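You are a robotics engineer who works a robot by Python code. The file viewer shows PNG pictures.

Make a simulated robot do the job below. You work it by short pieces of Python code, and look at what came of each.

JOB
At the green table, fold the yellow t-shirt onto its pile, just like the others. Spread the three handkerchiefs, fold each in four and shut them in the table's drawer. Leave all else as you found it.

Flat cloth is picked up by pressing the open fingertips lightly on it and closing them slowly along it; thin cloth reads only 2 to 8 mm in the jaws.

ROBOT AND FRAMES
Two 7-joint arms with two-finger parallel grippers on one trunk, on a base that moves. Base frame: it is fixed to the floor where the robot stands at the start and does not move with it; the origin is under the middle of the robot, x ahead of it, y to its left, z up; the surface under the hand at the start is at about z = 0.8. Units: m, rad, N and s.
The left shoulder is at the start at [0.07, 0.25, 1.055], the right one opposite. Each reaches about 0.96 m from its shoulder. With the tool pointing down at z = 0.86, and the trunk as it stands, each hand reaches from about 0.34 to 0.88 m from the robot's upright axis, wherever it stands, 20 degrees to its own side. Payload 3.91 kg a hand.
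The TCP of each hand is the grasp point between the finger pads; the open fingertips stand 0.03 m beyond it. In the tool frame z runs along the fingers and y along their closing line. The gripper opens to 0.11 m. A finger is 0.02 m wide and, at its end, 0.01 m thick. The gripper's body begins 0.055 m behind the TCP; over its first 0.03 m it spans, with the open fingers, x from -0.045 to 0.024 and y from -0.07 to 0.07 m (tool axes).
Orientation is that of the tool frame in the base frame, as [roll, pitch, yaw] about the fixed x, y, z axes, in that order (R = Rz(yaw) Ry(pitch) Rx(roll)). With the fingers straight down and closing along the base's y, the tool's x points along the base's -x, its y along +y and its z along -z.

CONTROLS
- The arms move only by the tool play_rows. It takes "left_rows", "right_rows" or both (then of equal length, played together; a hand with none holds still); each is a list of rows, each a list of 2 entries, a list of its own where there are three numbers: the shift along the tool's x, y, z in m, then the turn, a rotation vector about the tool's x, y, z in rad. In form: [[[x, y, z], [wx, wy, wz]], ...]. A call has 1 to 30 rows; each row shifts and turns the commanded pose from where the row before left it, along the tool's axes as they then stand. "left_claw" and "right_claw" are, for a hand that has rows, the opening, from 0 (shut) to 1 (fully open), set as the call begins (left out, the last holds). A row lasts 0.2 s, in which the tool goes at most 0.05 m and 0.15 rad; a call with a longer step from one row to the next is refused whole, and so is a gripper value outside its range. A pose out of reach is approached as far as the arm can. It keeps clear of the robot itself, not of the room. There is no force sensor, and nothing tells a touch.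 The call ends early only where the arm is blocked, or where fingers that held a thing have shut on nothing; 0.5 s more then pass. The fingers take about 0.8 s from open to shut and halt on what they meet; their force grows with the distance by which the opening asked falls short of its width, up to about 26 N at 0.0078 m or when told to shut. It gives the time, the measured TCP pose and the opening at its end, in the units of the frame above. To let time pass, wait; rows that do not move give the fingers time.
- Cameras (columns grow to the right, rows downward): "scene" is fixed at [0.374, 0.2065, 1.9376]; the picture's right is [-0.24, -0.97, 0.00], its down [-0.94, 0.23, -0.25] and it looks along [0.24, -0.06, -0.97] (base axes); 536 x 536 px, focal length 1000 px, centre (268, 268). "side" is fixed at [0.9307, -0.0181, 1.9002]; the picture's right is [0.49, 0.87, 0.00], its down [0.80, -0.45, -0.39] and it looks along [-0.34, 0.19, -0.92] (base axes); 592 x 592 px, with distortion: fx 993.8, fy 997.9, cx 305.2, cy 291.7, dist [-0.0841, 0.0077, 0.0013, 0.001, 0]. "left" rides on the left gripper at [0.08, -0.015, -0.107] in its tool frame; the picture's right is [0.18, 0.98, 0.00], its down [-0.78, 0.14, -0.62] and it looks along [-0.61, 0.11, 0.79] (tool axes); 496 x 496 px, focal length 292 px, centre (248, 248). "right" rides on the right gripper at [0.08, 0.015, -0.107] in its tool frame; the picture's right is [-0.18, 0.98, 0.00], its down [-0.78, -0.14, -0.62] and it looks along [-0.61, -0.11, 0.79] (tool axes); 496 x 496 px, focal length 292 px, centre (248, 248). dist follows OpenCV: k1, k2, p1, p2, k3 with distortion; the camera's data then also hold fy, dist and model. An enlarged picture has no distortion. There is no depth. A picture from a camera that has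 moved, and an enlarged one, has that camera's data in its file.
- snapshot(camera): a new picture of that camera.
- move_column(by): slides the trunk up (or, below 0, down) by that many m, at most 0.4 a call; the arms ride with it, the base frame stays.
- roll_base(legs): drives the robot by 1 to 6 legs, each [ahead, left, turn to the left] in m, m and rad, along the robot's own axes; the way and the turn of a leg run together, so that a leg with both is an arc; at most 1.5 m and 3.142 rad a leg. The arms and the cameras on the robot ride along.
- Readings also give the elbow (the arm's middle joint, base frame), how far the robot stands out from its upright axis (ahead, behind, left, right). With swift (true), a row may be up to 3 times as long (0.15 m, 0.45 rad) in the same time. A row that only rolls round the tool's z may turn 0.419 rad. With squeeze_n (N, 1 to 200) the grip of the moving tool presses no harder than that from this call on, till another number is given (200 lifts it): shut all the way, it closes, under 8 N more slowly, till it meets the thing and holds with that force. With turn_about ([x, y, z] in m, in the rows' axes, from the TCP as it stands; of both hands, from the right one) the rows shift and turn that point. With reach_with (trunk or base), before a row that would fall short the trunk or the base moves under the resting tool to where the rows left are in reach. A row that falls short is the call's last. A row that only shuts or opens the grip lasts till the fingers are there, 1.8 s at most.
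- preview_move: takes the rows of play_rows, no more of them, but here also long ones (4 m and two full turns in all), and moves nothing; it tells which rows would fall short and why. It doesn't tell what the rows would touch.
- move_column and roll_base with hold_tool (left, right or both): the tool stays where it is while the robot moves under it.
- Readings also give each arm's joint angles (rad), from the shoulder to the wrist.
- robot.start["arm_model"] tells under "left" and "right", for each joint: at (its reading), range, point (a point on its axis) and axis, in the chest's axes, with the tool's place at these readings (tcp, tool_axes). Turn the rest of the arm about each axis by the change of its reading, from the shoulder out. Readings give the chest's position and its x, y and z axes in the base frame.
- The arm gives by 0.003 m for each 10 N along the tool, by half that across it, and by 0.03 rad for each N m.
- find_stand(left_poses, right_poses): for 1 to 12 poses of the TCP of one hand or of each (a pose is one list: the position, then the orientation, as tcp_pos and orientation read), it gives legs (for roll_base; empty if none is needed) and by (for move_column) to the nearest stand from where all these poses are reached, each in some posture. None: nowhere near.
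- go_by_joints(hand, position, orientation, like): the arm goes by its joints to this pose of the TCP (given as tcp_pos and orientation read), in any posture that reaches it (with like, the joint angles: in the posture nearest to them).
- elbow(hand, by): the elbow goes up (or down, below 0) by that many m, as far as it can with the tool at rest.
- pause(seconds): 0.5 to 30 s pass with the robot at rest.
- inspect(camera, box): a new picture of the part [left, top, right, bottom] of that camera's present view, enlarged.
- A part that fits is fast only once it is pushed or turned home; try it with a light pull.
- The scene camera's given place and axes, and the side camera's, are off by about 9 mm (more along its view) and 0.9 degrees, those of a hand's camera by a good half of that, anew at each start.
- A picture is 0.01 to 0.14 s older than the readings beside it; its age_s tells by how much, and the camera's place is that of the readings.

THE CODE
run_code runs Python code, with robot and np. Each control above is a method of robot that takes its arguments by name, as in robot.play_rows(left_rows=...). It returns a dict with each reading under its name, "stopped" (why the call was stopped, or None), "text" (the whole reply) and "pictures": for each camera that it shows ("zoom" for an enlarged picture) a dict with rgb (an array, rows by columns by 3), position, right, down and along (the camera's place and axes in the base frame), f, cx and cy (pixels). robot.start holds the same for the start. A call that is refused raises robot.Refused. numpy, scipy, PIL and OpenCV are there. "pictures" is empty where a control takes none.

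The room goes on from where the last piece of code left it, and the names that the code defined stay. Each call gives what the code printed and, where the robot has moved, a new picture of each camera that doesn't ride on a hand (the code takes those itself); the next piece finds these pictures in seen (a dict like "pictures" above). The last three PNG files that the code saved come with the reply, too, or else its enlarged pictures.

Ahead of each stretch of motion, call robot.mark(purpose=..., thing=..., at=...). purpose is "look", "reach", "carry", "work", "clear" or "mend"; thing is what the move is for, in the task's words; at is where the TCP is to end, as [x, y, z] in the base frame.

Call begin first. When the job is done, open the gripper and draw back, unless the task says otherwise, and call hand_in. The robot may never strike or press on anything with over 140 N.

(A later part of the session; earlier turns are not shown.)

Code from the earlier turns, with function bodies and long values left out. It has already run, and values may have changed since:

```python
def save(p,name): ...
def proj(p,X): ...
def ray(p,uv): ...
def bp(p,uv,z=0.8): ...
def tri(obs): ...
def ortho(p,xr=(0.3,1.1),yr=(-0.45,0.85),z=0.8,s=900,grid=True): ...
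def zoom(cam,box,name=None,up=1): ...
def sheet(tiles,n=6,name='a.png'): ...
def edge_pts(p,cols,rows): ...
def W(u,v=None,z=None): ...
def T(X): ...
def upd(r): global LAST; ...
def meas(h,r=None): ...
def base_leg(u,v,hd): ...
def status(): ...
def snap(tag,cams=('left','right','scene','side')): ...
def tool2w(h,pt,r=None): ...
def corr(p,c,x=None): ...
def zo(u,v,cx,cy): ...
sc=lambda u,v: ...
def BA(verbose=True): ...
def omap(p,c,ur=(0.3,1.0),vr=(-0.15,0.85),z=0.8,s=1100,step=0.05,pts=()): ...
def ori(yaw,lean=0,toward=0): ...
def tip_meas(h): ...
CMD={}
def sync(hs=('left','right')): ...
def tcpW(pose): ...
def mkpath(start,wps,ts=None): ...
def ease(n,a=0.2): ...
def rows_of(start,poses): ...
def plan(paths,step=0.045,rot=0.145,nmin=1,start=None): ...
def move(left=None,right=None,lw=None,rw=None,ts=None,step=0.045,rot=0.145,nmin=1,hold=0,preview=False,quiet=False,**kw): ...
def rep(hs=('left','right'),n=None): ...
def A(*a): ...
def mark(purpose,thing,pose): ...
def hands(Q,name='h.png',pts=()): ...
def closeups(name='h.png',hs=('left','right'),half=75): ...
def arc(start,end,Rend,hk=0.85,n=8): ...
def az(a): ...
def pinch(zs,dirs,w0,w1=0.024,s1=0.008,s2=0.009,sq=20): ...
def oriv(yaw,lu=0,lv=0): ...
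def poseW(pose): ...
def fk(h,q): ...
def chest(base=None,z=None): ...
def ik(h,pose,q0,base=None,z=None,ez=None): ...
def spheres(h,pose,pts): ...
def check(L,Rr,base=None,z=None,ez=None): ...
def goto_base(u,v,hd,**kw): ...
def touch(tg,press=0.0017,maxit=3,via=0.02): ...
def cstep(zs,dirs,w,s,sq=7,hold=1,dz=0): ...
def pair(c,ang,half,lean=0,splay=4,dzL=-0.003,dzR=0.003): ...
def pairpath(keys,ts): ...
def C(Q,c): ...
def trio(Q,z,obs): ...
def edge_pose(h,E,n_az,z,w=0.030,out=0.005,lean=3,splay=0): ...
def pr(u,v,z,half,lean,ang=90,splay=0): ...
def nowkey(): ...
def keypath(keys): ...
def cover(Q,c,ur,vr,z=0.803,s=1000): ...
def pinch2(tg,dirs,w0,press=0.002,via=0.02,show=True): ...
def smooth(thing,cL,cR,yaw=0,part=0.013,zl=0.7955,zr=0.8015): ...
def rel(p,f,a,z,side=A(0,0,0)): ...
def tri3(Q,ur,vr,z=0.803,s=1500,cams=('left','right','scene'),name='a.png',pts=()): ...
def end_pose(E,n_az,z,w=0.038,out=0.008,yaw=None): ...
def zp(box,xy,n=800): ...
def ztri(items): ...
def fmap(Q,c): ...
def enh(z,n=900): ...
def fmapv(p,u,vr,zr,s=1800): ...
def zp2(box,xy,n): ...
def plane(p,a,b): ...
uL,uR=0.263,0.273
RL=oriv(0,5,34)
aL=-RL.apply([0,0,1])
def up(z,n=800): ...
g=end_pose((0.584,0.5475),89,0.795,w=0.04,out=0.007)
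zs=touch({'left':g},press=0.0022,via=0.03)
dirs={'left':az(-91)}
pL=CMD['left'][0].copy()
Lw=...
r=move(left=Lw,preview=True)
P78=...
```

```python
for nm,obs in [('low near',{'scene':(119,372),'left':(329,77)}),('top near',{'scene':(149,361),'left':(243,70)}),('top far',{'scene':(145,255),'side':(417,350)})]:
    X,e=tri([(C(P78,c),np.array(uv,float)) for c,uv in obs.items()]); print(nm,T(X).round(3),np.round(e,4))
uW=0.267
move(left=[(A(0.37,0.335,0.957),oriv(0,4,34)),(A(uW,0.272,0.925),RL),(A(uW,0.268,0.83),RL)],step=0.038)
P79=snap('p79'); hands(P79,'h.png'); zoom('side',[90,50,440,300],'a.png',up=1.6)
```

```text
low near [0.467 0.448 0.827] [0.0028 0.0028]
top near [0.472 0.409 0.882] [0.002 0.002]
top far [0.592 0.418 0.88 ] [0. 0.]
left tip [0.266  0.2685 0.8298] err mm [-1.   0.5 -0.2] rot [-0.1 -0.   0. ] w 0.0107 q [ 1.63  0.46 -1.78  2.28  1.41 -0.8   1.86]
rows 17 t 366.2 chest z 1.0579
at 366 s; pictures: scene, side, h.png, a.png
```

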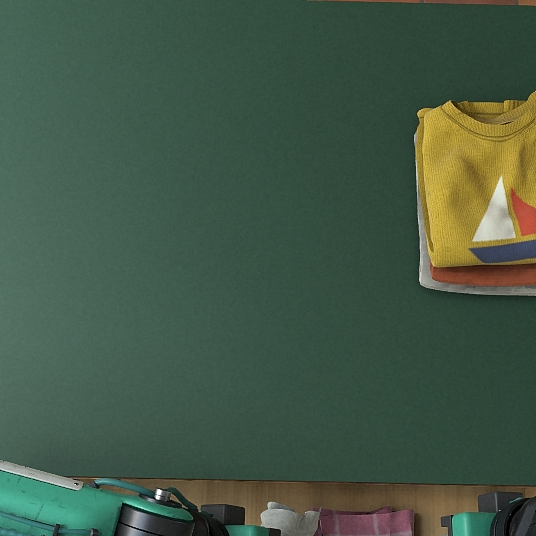

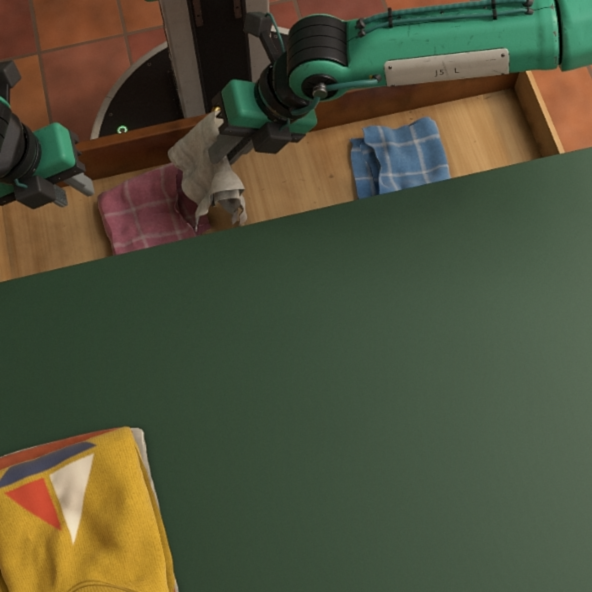

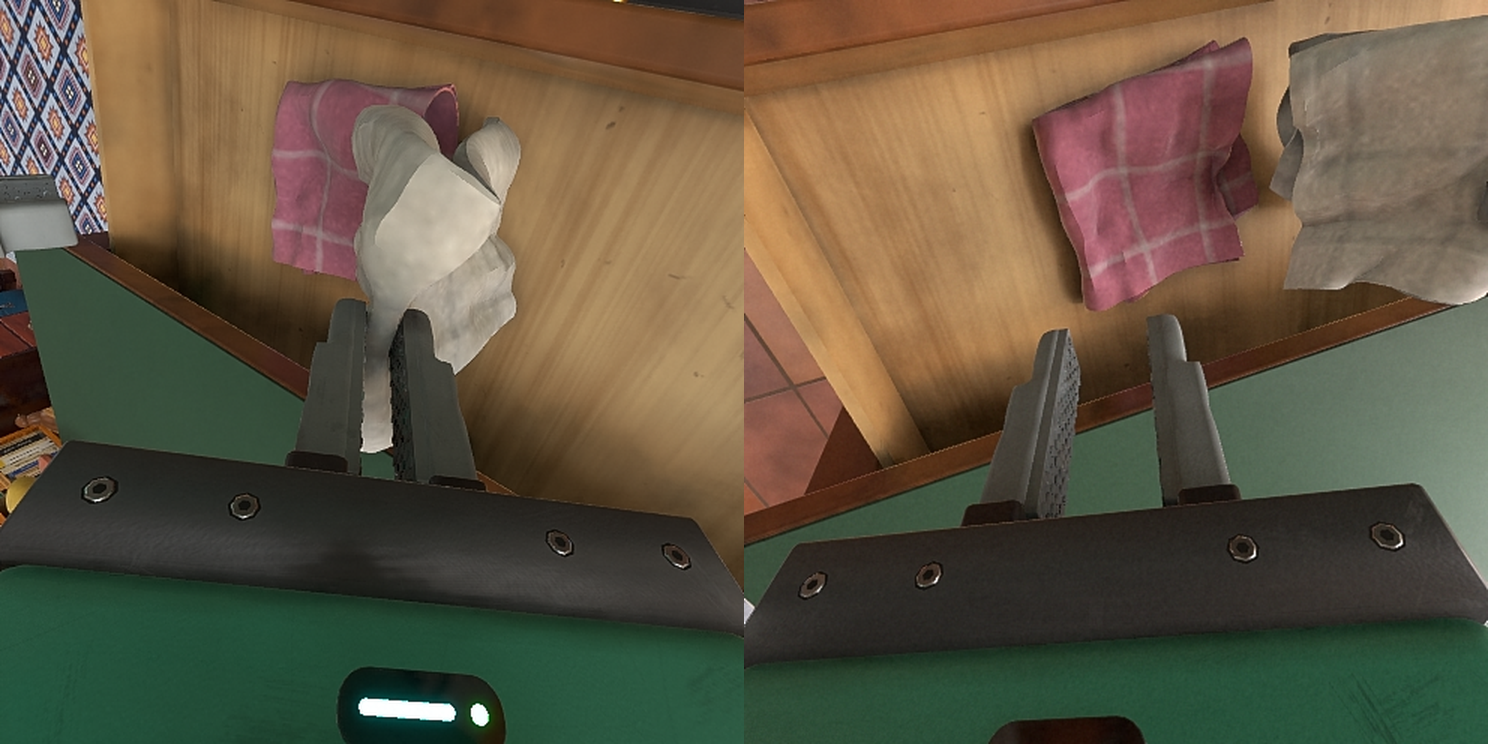

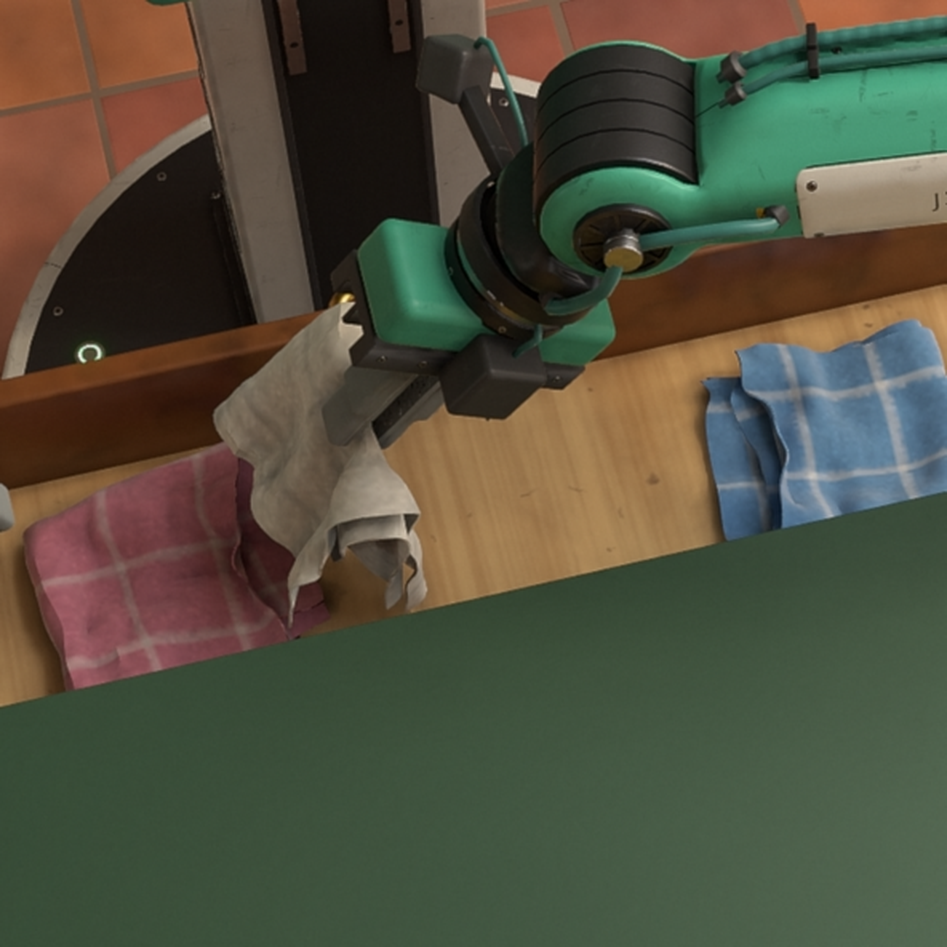

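```python
L2=[(A(uW,0.271,0.803),RL),(A(uW,0.305,0.787),RL),(A(uW,0.352,0.757),RL),(A(uW,0.381,0.732),RL),(A(uW,0.401,0.711),RL)]
move(left=L2,step=0.021)
P80=snap('p80'); hands(P80,'h.png'); zoom('side',[130,60,430,300],'a.png',up=1.6)
```

```text
left tip [0.266  0.4013 0.7115] err mm [-1.   0.3  0.5] rot [ 0.3 -0.   0.2] w 0.0107 q [ 1.47  0.83 -2.02  2.32  1.27 -0.66  1.51]
rows 12 t 369.2 chest z 1.0569
at 369 s; pictures: scene, side, h.png, a.png
```

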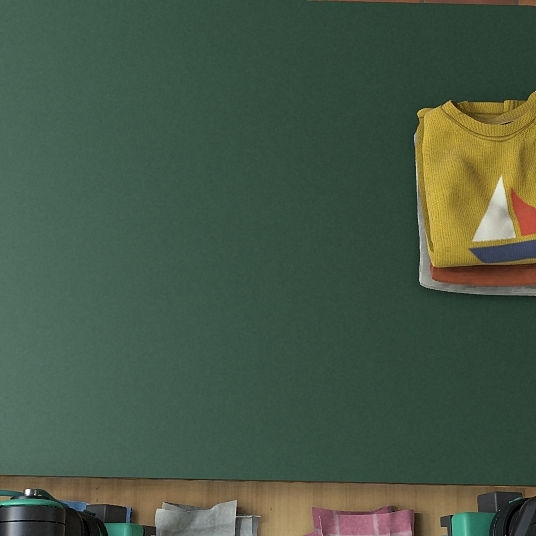

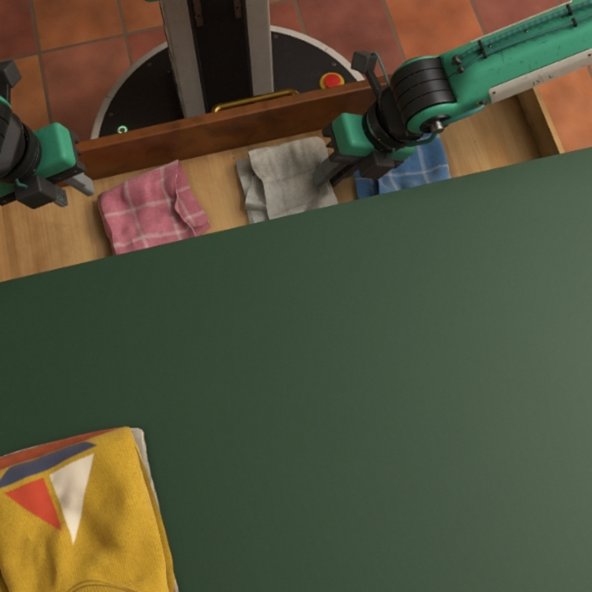

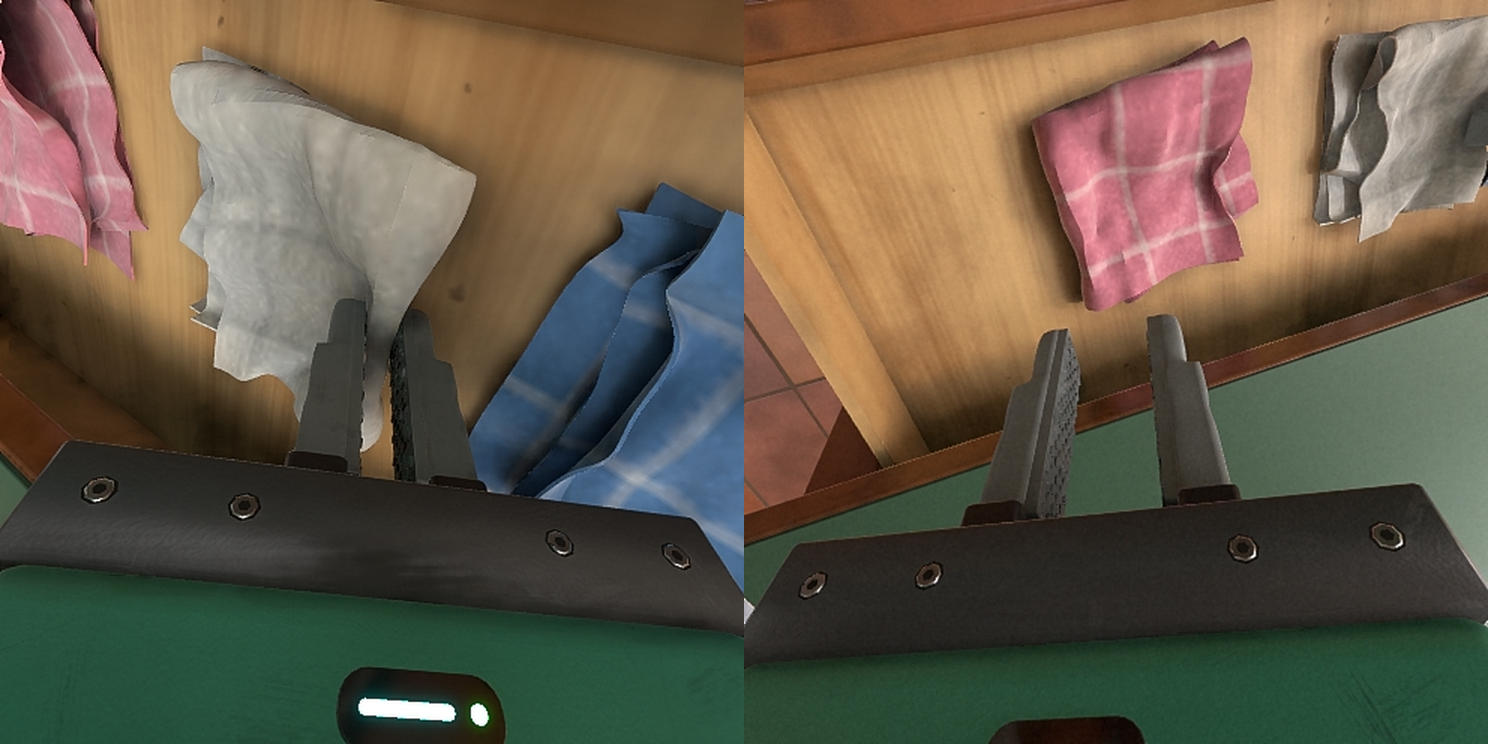

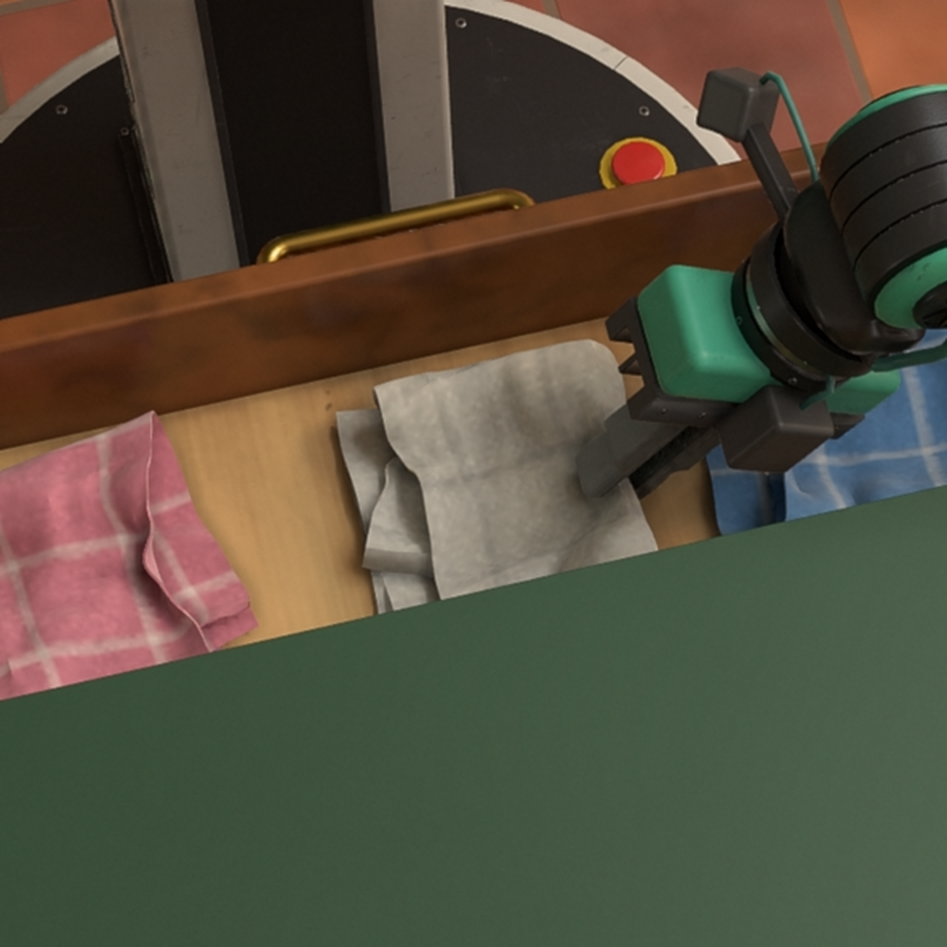

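```python
pL=CMD['left'][0].copy()
eL=(A(0.275,0.435,0.835),oriv(0,5,18))
mark('clear','white handkerchief',eL)
move(left=[(pL+aL*0.003,None)],lw=0.026,nmin=2,squeeze_n=200,quiet=True)
move(left=[(pL+aL*0.045,RL),eL],step=0.035)
P81=snap('p81'); hands(P81,'h.png')
sheet([omap(P81['left'],'left',ur=(0.17,0.37),vr=(0.24,0.46),z=0.705,s=3000,step=0.02),omap(P81['side'],'side',ur=(0.17,0.37),vr=(0.24,0.46),z=0.705,s=3000,step=0.02),omap(P81['scene'],'scene',ur=(0.17,0.37),vr=(0.24,0.46),z=0.705,s=3000,step=0.02)],3,'a.png')
z0=zoom('left',[130,20,340,230]); z1=zoom('side',[225,120,355,250]); z2=zoom('right',[360,0,496,180])
sheet([up(z0,640),up(z1,640),up(z2,640)],3,'b.png')
```

```text
left tip [0.2743 0.4357 0.8345] err mm [-0.7  0.7 -0.5] rot [-0.   0.2 -0.1] w 0.0256 q [ 1.83  0.8  -1.9   2.4   1.7  -1.03  1.52]
rows 5 t 372.1 chest z 1.0569
at 372 s; pictures: scene, side, h.png, a.png, b.png
```

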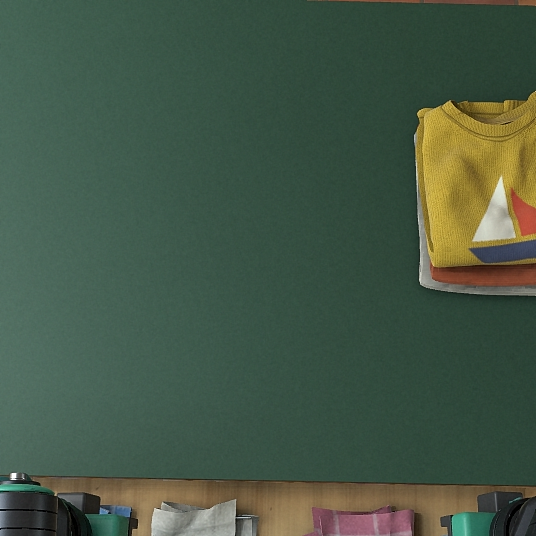

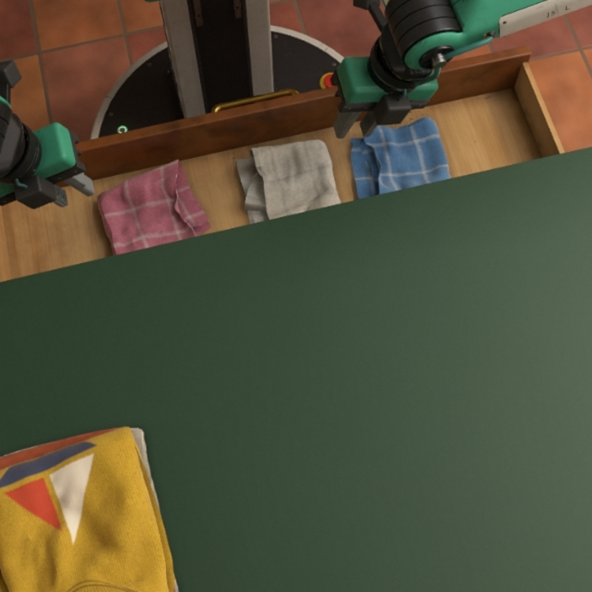

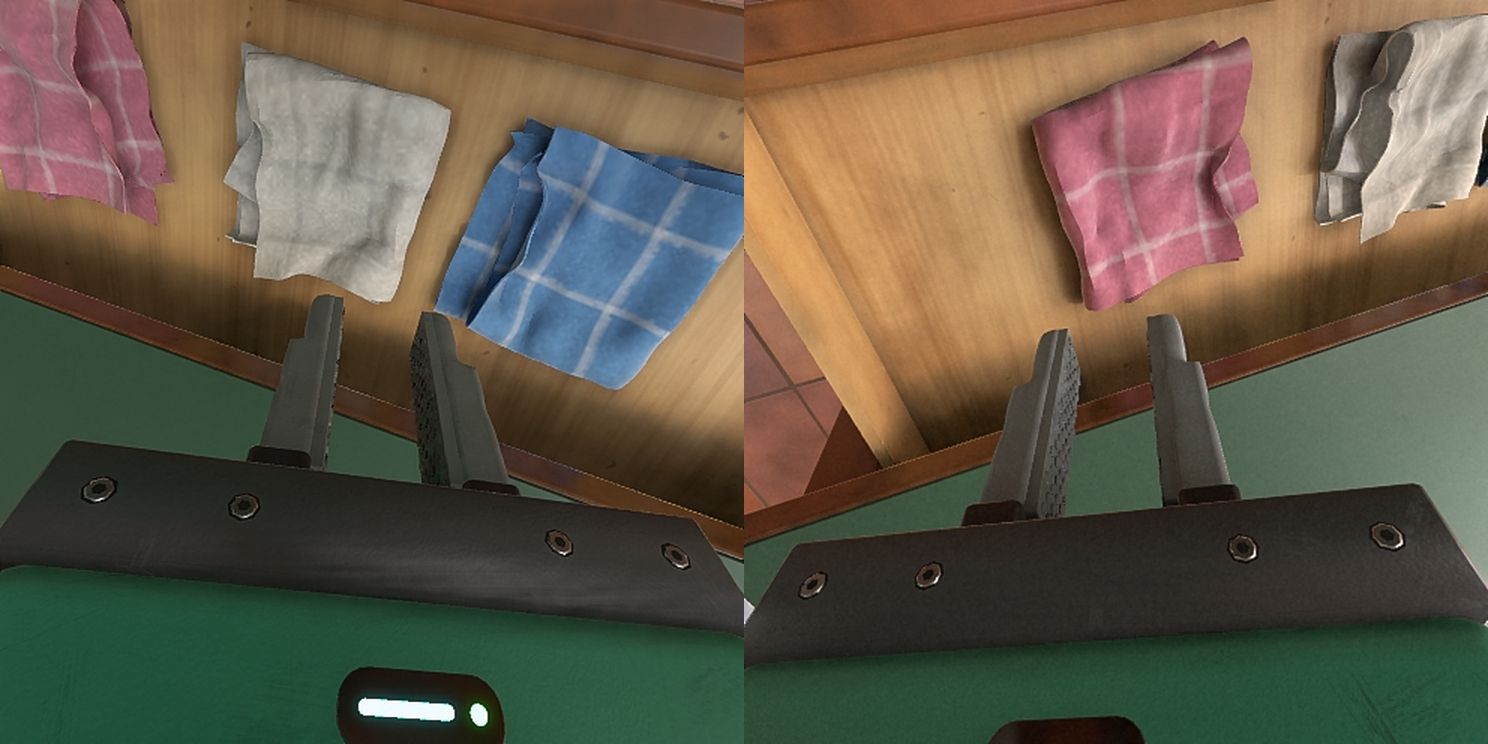

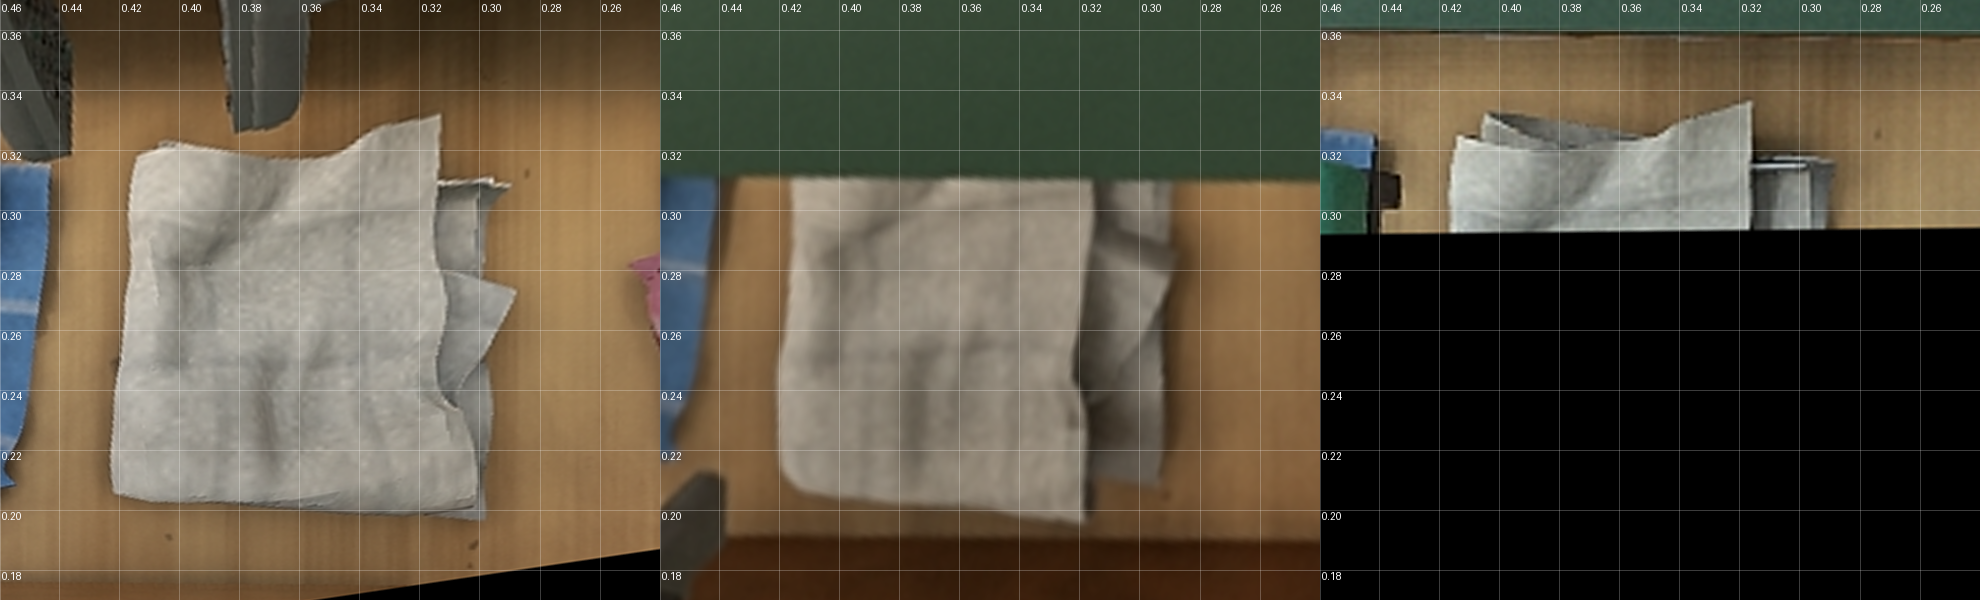

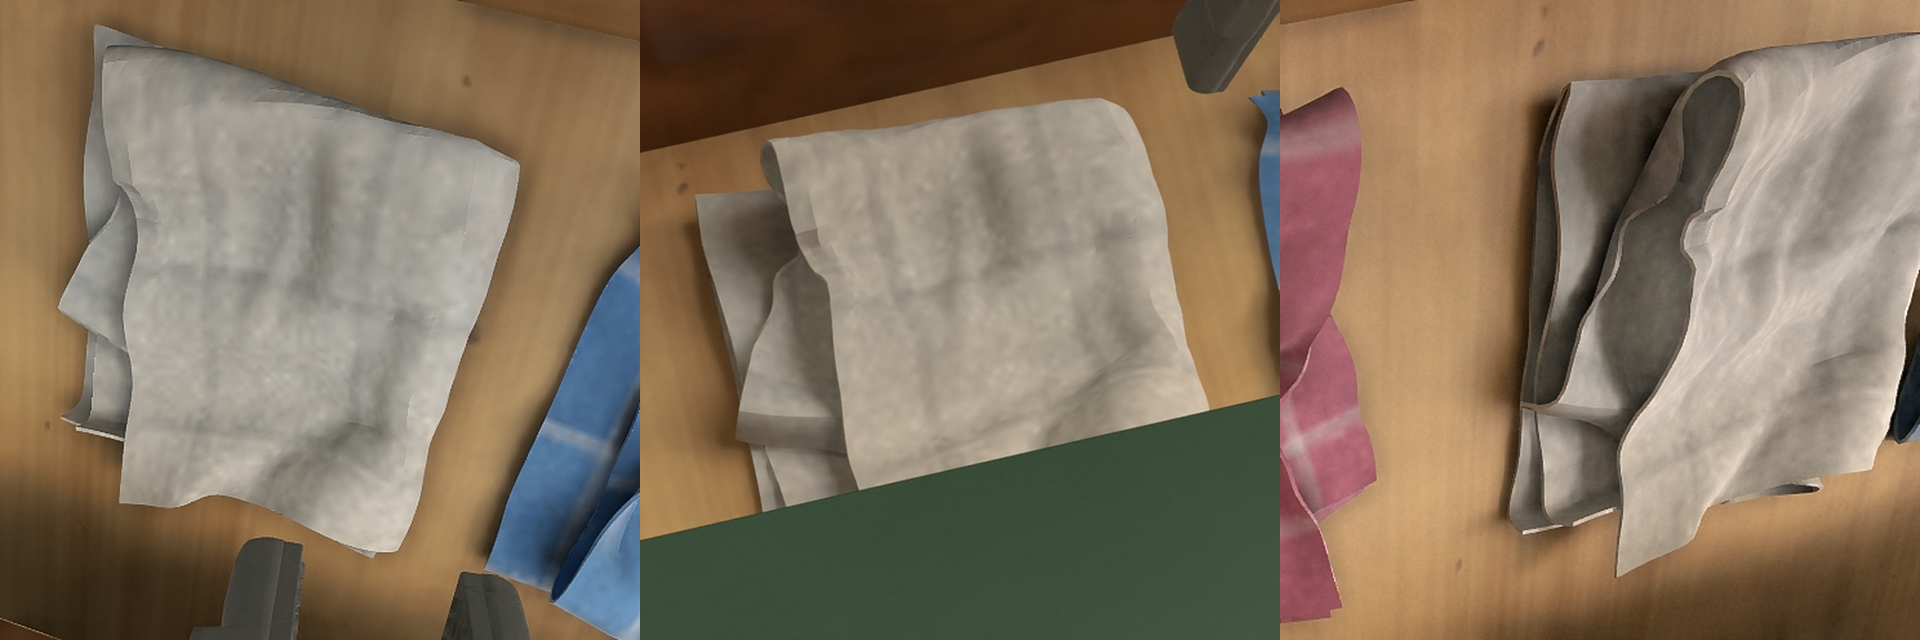

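```python
z0=zoom('left',[130,60,230,160]); z1=zoom('side',[225,160,285,220]); z2=zoom('right',[365,75,455,165])
sheet([up(z0,640),up(z1,640),up(z2,640)],3,'a.png')
z3=zoom('left',[40,60,140,160]); z4=zoom('side',[160,190,220,250]); z5=zoom('right',[275,90,365,180])
sheet([up(z3,640),up(z4,640),up(z5,640)],3,'b.png')
```

```text
at 372 s; pictures: a.png, b.png
```

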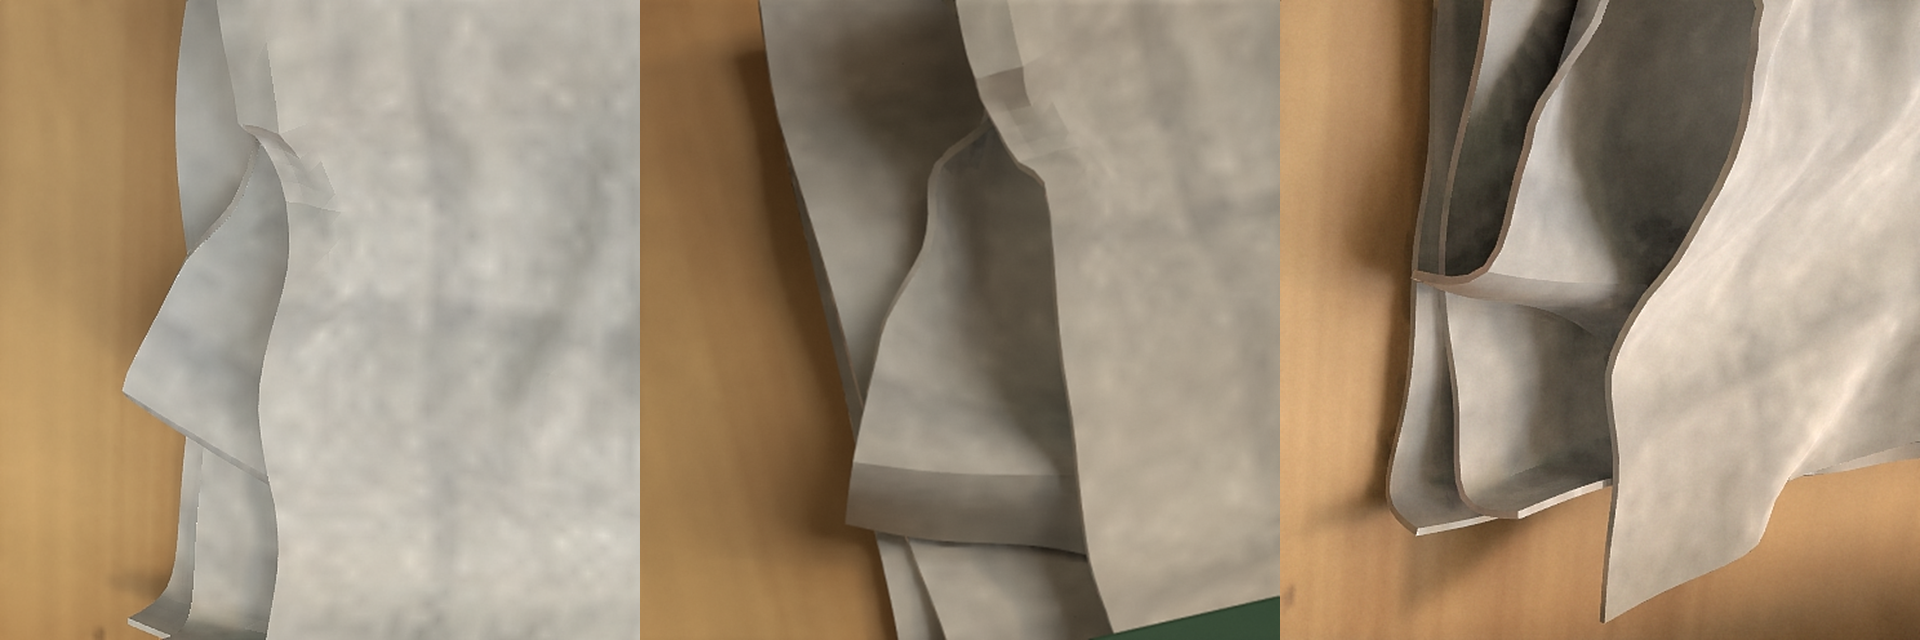

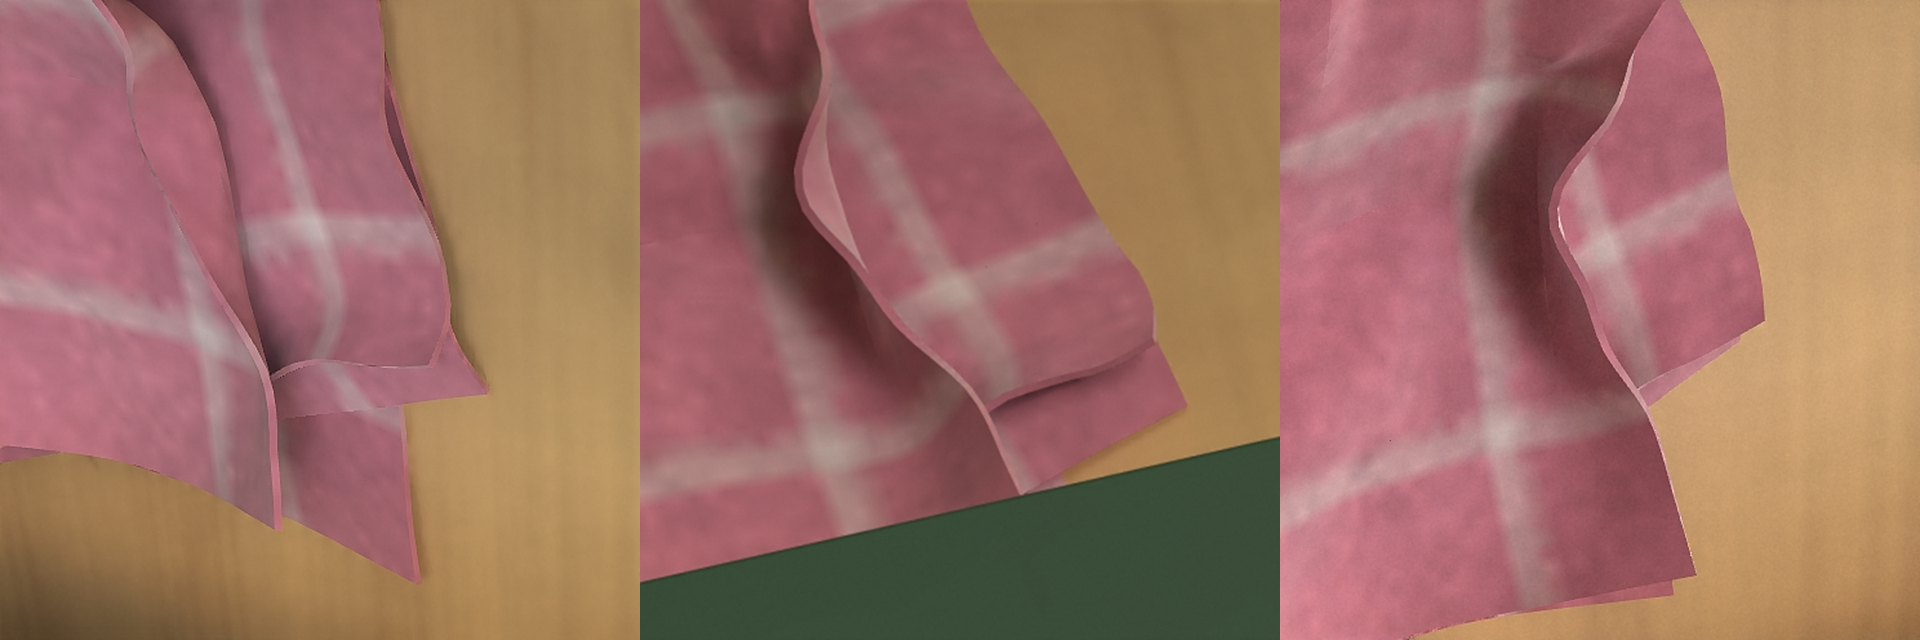

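```python
for nm,items in [('W inner tip',[(z0,'left',(123,391),640),(z1,'side',(206,523),640),(z2,'right',(135,273),640)]),
 ('W inner hinge',[(z1,'side',(213,463),640),(z2,'right',(208,268),640)]),
 ('W bottom tip',[(z0,'left',(129,621),640),(z2,'right',(137,532),640)]),
 ('W top edge kink',[(z0,'left',(288,205),640),(z1,'side',(403,182),640)]),
 ('P 3rd',[(z3,'left',(432,366),640),(z4,'side',(516,341),640),(z5,'right',(484,321),640)]),
 ('P 2nd',[(z3,'left',(488,394),640),(z4,'side',(546,405),640),(z5,'right',(460,340),640)]),
 ('P top',[(z3,'left',(279,530),640),(z5,'right',(415,575),640)]),
 ('P bottom',[(z3,'left',(419,582),640),(z5,'right',(393,595),640)])]:
    print(nm,ztri(items))
X,e=tri([(C(P81,'left'),np.array([169.3,185.0])),(C(P81,'right'),np.array([411.0,161.3])),(C(P81,'scene'),np.array([235.5,499.5]))]); print('W top corner',T(X).round(4),np.round(e,4))
```

```text
W inner tip (array([0.2788, 0.2859, 0.6977]), array([0.0046, 0.0032, 0.0018]))
W inner hinge (array([0.2797, 0.2898, 0.7093]), array([0.0002, 0.0002]))
W bottom tip (array([0.3139, 0.2865, 0.7011]), array([0.004, 0.004]))
W top edge kink (array([0.2435, 0.3201, 0.7095]), array([0.0039, 0.0039]))
P 3rd (array([0.2872, 0.2359, 0.6993]), array([0.0048, 0.0017, 0.0036]))
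P 2nd (array([0.292 , 0.238 , 0.6891]), array([0.0048, 0.0016, 0.0036]))
P top (array([0.3152, 0.2152, 0.7149]), array([0.004, 0.004]))
P bottom (array([0.326 , 0.2237, 0.6933]), array([0.0044, 0.0044]))
W top corner [0.3343 0.3163 0.7095] [0.0042 0.0027 0.0017]
at 372 s; pictures: none, as the robot has not moved
```

```python
print('tip',ztri([(z1,'side',(206,523),640),(z2,'right',(135,273),640)]))
Rp=oriv(0,-6,-15)
hp=(A(0.266,0.296,0.755),Rp)
check([CMD['left']]*3,[(A(0.272,0.23,0.815),Rp),hp,(A(0.30,0.305,0.708),Rp)])
mark('mend','white handkerchief',(A(0.30,0.305,0.708),Rp))
move(right=[(A(0.272,0.23,0.815),Rp),hp],rw=0.0,squeeze_n=200)
P82=snap('p82'); hands(P82,'h.png')
z6=zoom('right',[170,110,330,270]); z7=zoom('left',[110,40,250,180])
sheet([up(z6,800),up(z7,800)],2,'a.png')
```

```text
tip (array([0.281 , 0.2878, 0.6964]), array([0.0002, 0.0002]))
[0.275 0.435 0.835] clr 0.133 14 13 err 0.000 0.000 [ 1.8  0.8 -1.9  2.4  1.7 -1.   1.5] [ 1.8  0.8 -2.   2.5  1.4 -1.1  1.7]
[0.275 0.435 0.835] clr 0.092 14 13 err 0.000 0.000 [ 1.8  0.8 -1.9  2.4  1.7 -1.   1.5] [ 1.8  0.5 -2.1  2.4  1.1 -0.9  2. ]
[0.275 0.435 0.835] clr 0.082 18 13 err 0.000 0.000 [ 1.8  0.8 -1.9  2.4  1.7 -1.   1.5] [ 1.8  0.4 -2.3  2.3  1.1 -0.8  2. ]
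right tip [0.2655 0.2961 0.7552] err mm [-0.5  0.1  0.2] rot [ 0.  -0.1  0.1] w 0.0 q [ 1.33  0.61 -1.66  2.43  1.09 -1.35  1.84]
rows 7 t 374.1 chest z 1.0566
at 374 s; pictures: scene, side, h.png, a.png
```

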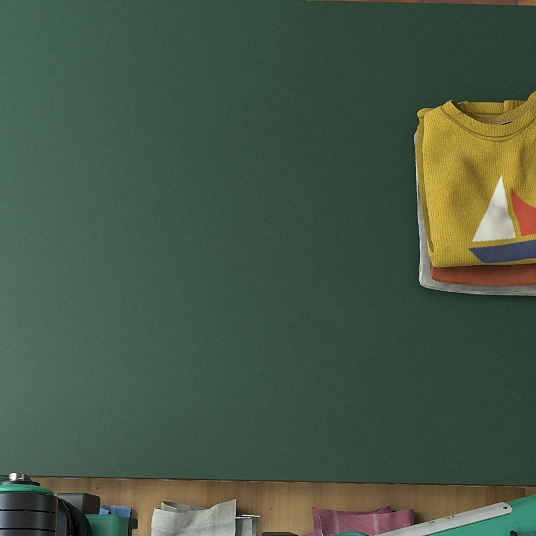

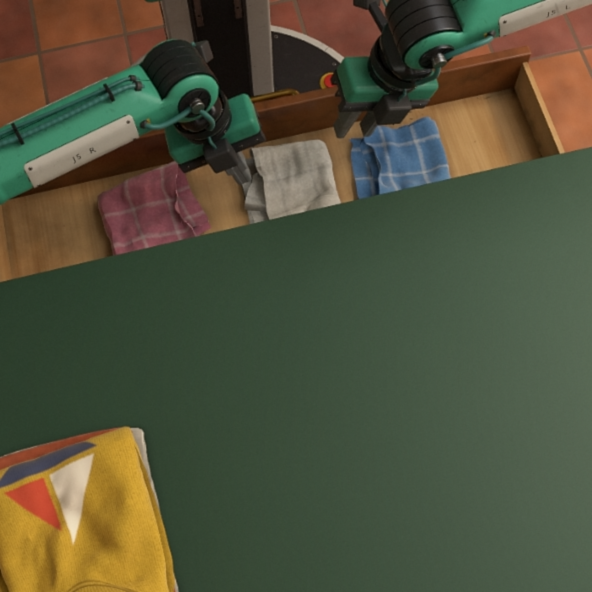

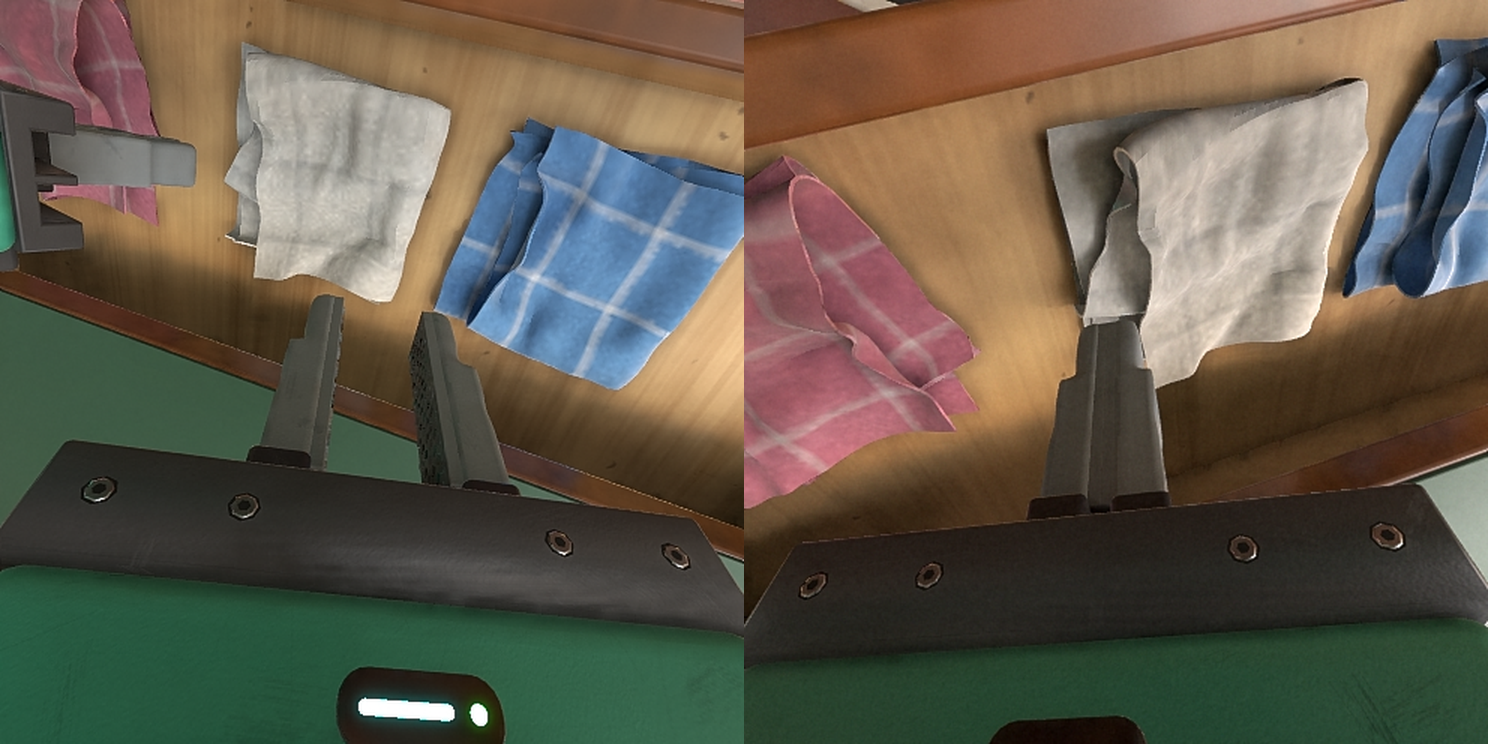

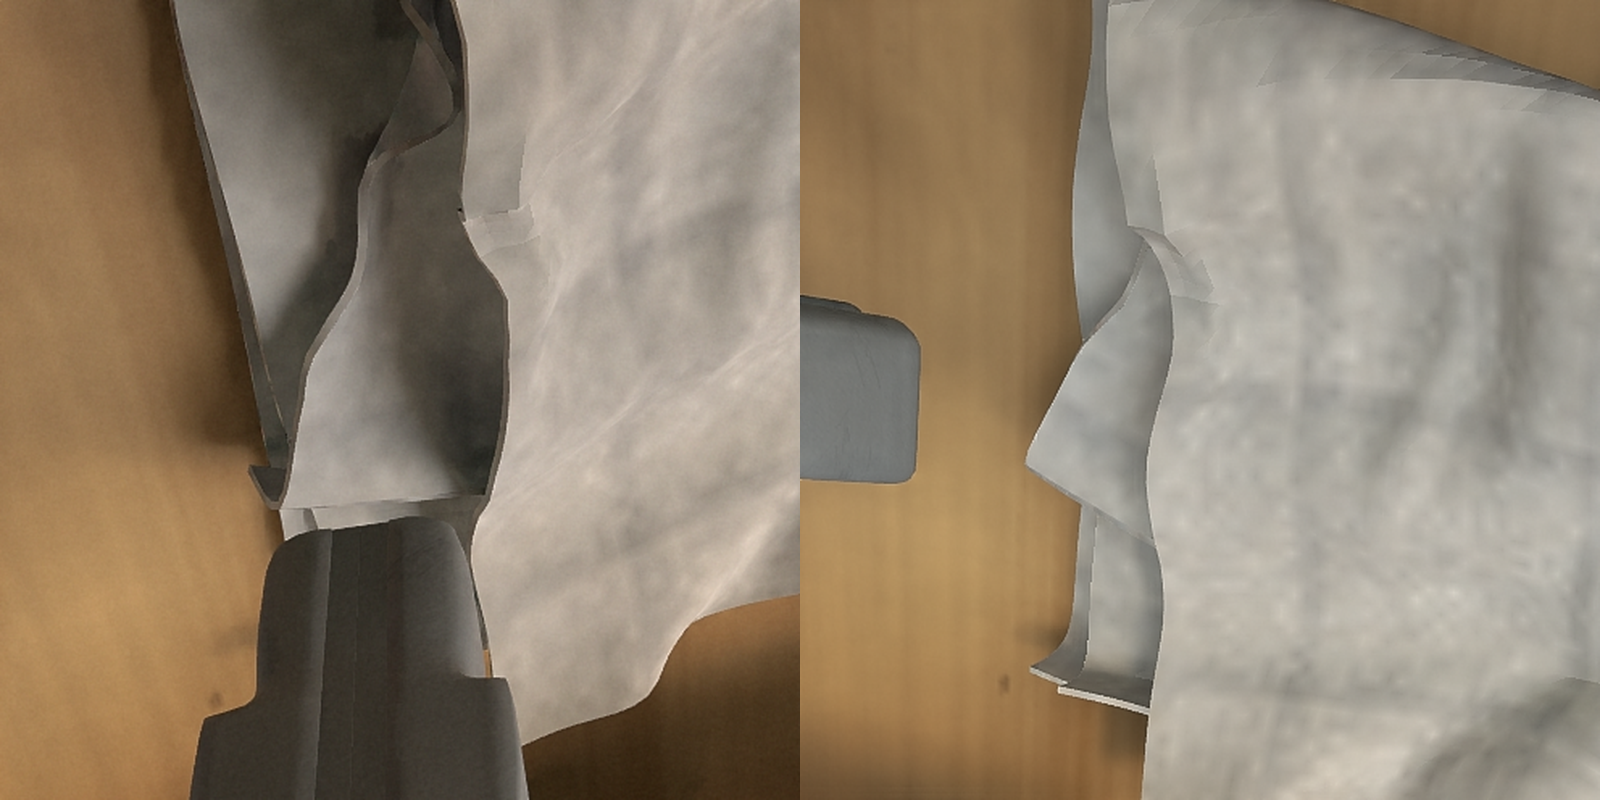

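```python
print('hinge',ztri([(z6,'right',(279,506),800),(z2,'right',(205,272),640)]))
print('tip',ztri([(z6,'right',(250,467),800),(z2,'right',(135,273),640)]))
print('edge pt',ztri([(z6,'right',(366,178),800),(z2,'right',(256,105),640)]))
print('top kink',ztri([(z6,'right',(505,297),800),(z2,'right',(470,70),640)]))
for nm,a,b in [('floor knot',(1030,97),(1328,19)),('P top',(955,431),(1242,259)),('P bottom',(977,411),(1238,262)),('P 3rd',(974,353),(1259,202)),('W base near corner',(1047,129),(1338,35))]:
    X,e=tri([(C(P82,'right'),(np.array(a)-[744,0])/1.5),(C(P81,'right'),(np.array(b)-[744,0])/1.5)]); print(nm,T(X).round(4),np.round(e,4))
omap(P82['right'],'right',ur=(0.22,0.34),vr=(0.20,0.35),z=0.712,s=5000,step=0.01).save('a.png')
```

```text
hinge (array([0.2811, 0.2911, 0.7085]), array([0.001, 0.001]))
tip (array([0.2819, 0.2893, 0.696 ]), array([0.0011, 0.0011]))
edge pt (array([0.2604, 0.3199, 0.6767]), array([0.0058, 0.0058]))
top kink (array([0.2601, 0.3268, 0.7124]), array([0.0018, 0.0018]))
floor knot [0.1962 0.2937 0.6886] [0.0011 0.0011]
P top [0.322  0.2153 0.7143] [0.0007 0.0007]
P bottom [0.3319 0.2234 0.6943] [0.0007 0.0007]
P 3rd [0.2906 0.2375 0.6999] [0.0003 0.0003]
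W base near corner [0.2057 0.2963 0.6956] [0.0012 0.0012]
at 374 s; pictures: a.png
```

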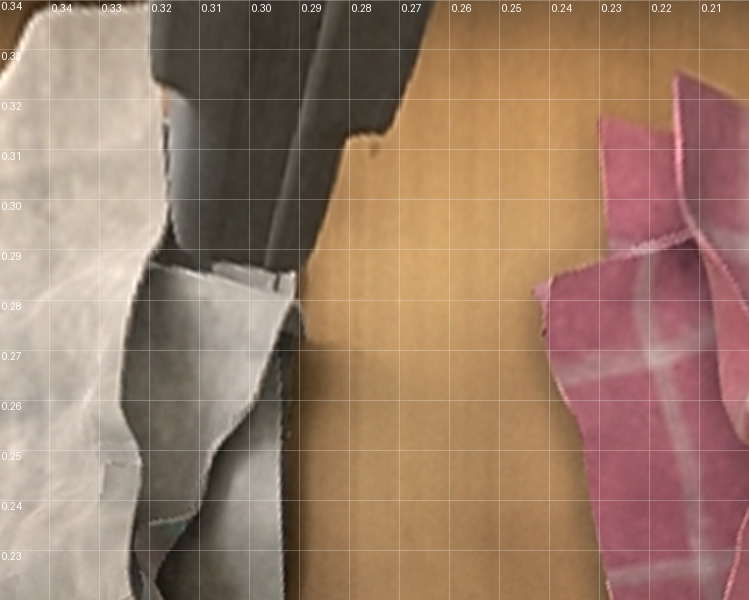

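```python
g=(A(0.2785,0.3045,0.7005),oriv(78,-6,0)); e=(A(0.317,0.308,0.706),oriv(88,-20,0))
check([CMD['left']]*3,[(g[0]+A(-0.003,0,0.04),g[1]),g,e])
move(right=[(g[0]+A(-0.004,0,0.04),g[1])],rw=0.022,squeeze_n=200,quiet=True)
move(right=[g],nmin=4,step=0.015)
z6=zoom('right',[165,140,325,300]); z7=zoom('left',[110,40,250,180])
sheet([up(z6,800),up(z7,800)],2,'a.png')
```

```text
[0.275 0.435 0.835] clr 0.043 14 11 err 0.000 0.000 [ 1.8  0.8 -1.9  2.4  1.7 -1.   1.5] [ 1.8  0.3 -2.1  2.3  1.3 -1.2  0.7]
[0.275 0.435 0.835] clr 0.046 14 11 err 0.000 0.000 [ 1.8  0.8 -1.9  2.4  1.7 -1.   1.5] [ 1.8  0.2 -2.2  2.2  1.2 -1.   0.7]
[0.275 0.435 0.835] clr 0.048 14 11 err 0.000 0.000 [ 1.8  0.8 -1.9  2.4  1.7 -1.   1.5] [ 1.8  0.2 -2.2  2.3  1.  -1.2  0.7]
right tip [0.278  0.3049 0.7014] err mm [-0.5  0.4  0.9] rot [-0.1  0.1  0.2] w 0.0221 q [ 1.49  0.36 -1.93  2.25  1.16 -1.37  0.6 ]
rows 4 t 377.8 chest z 1.055
at 378 s; pictures: scene, side, a.png
```

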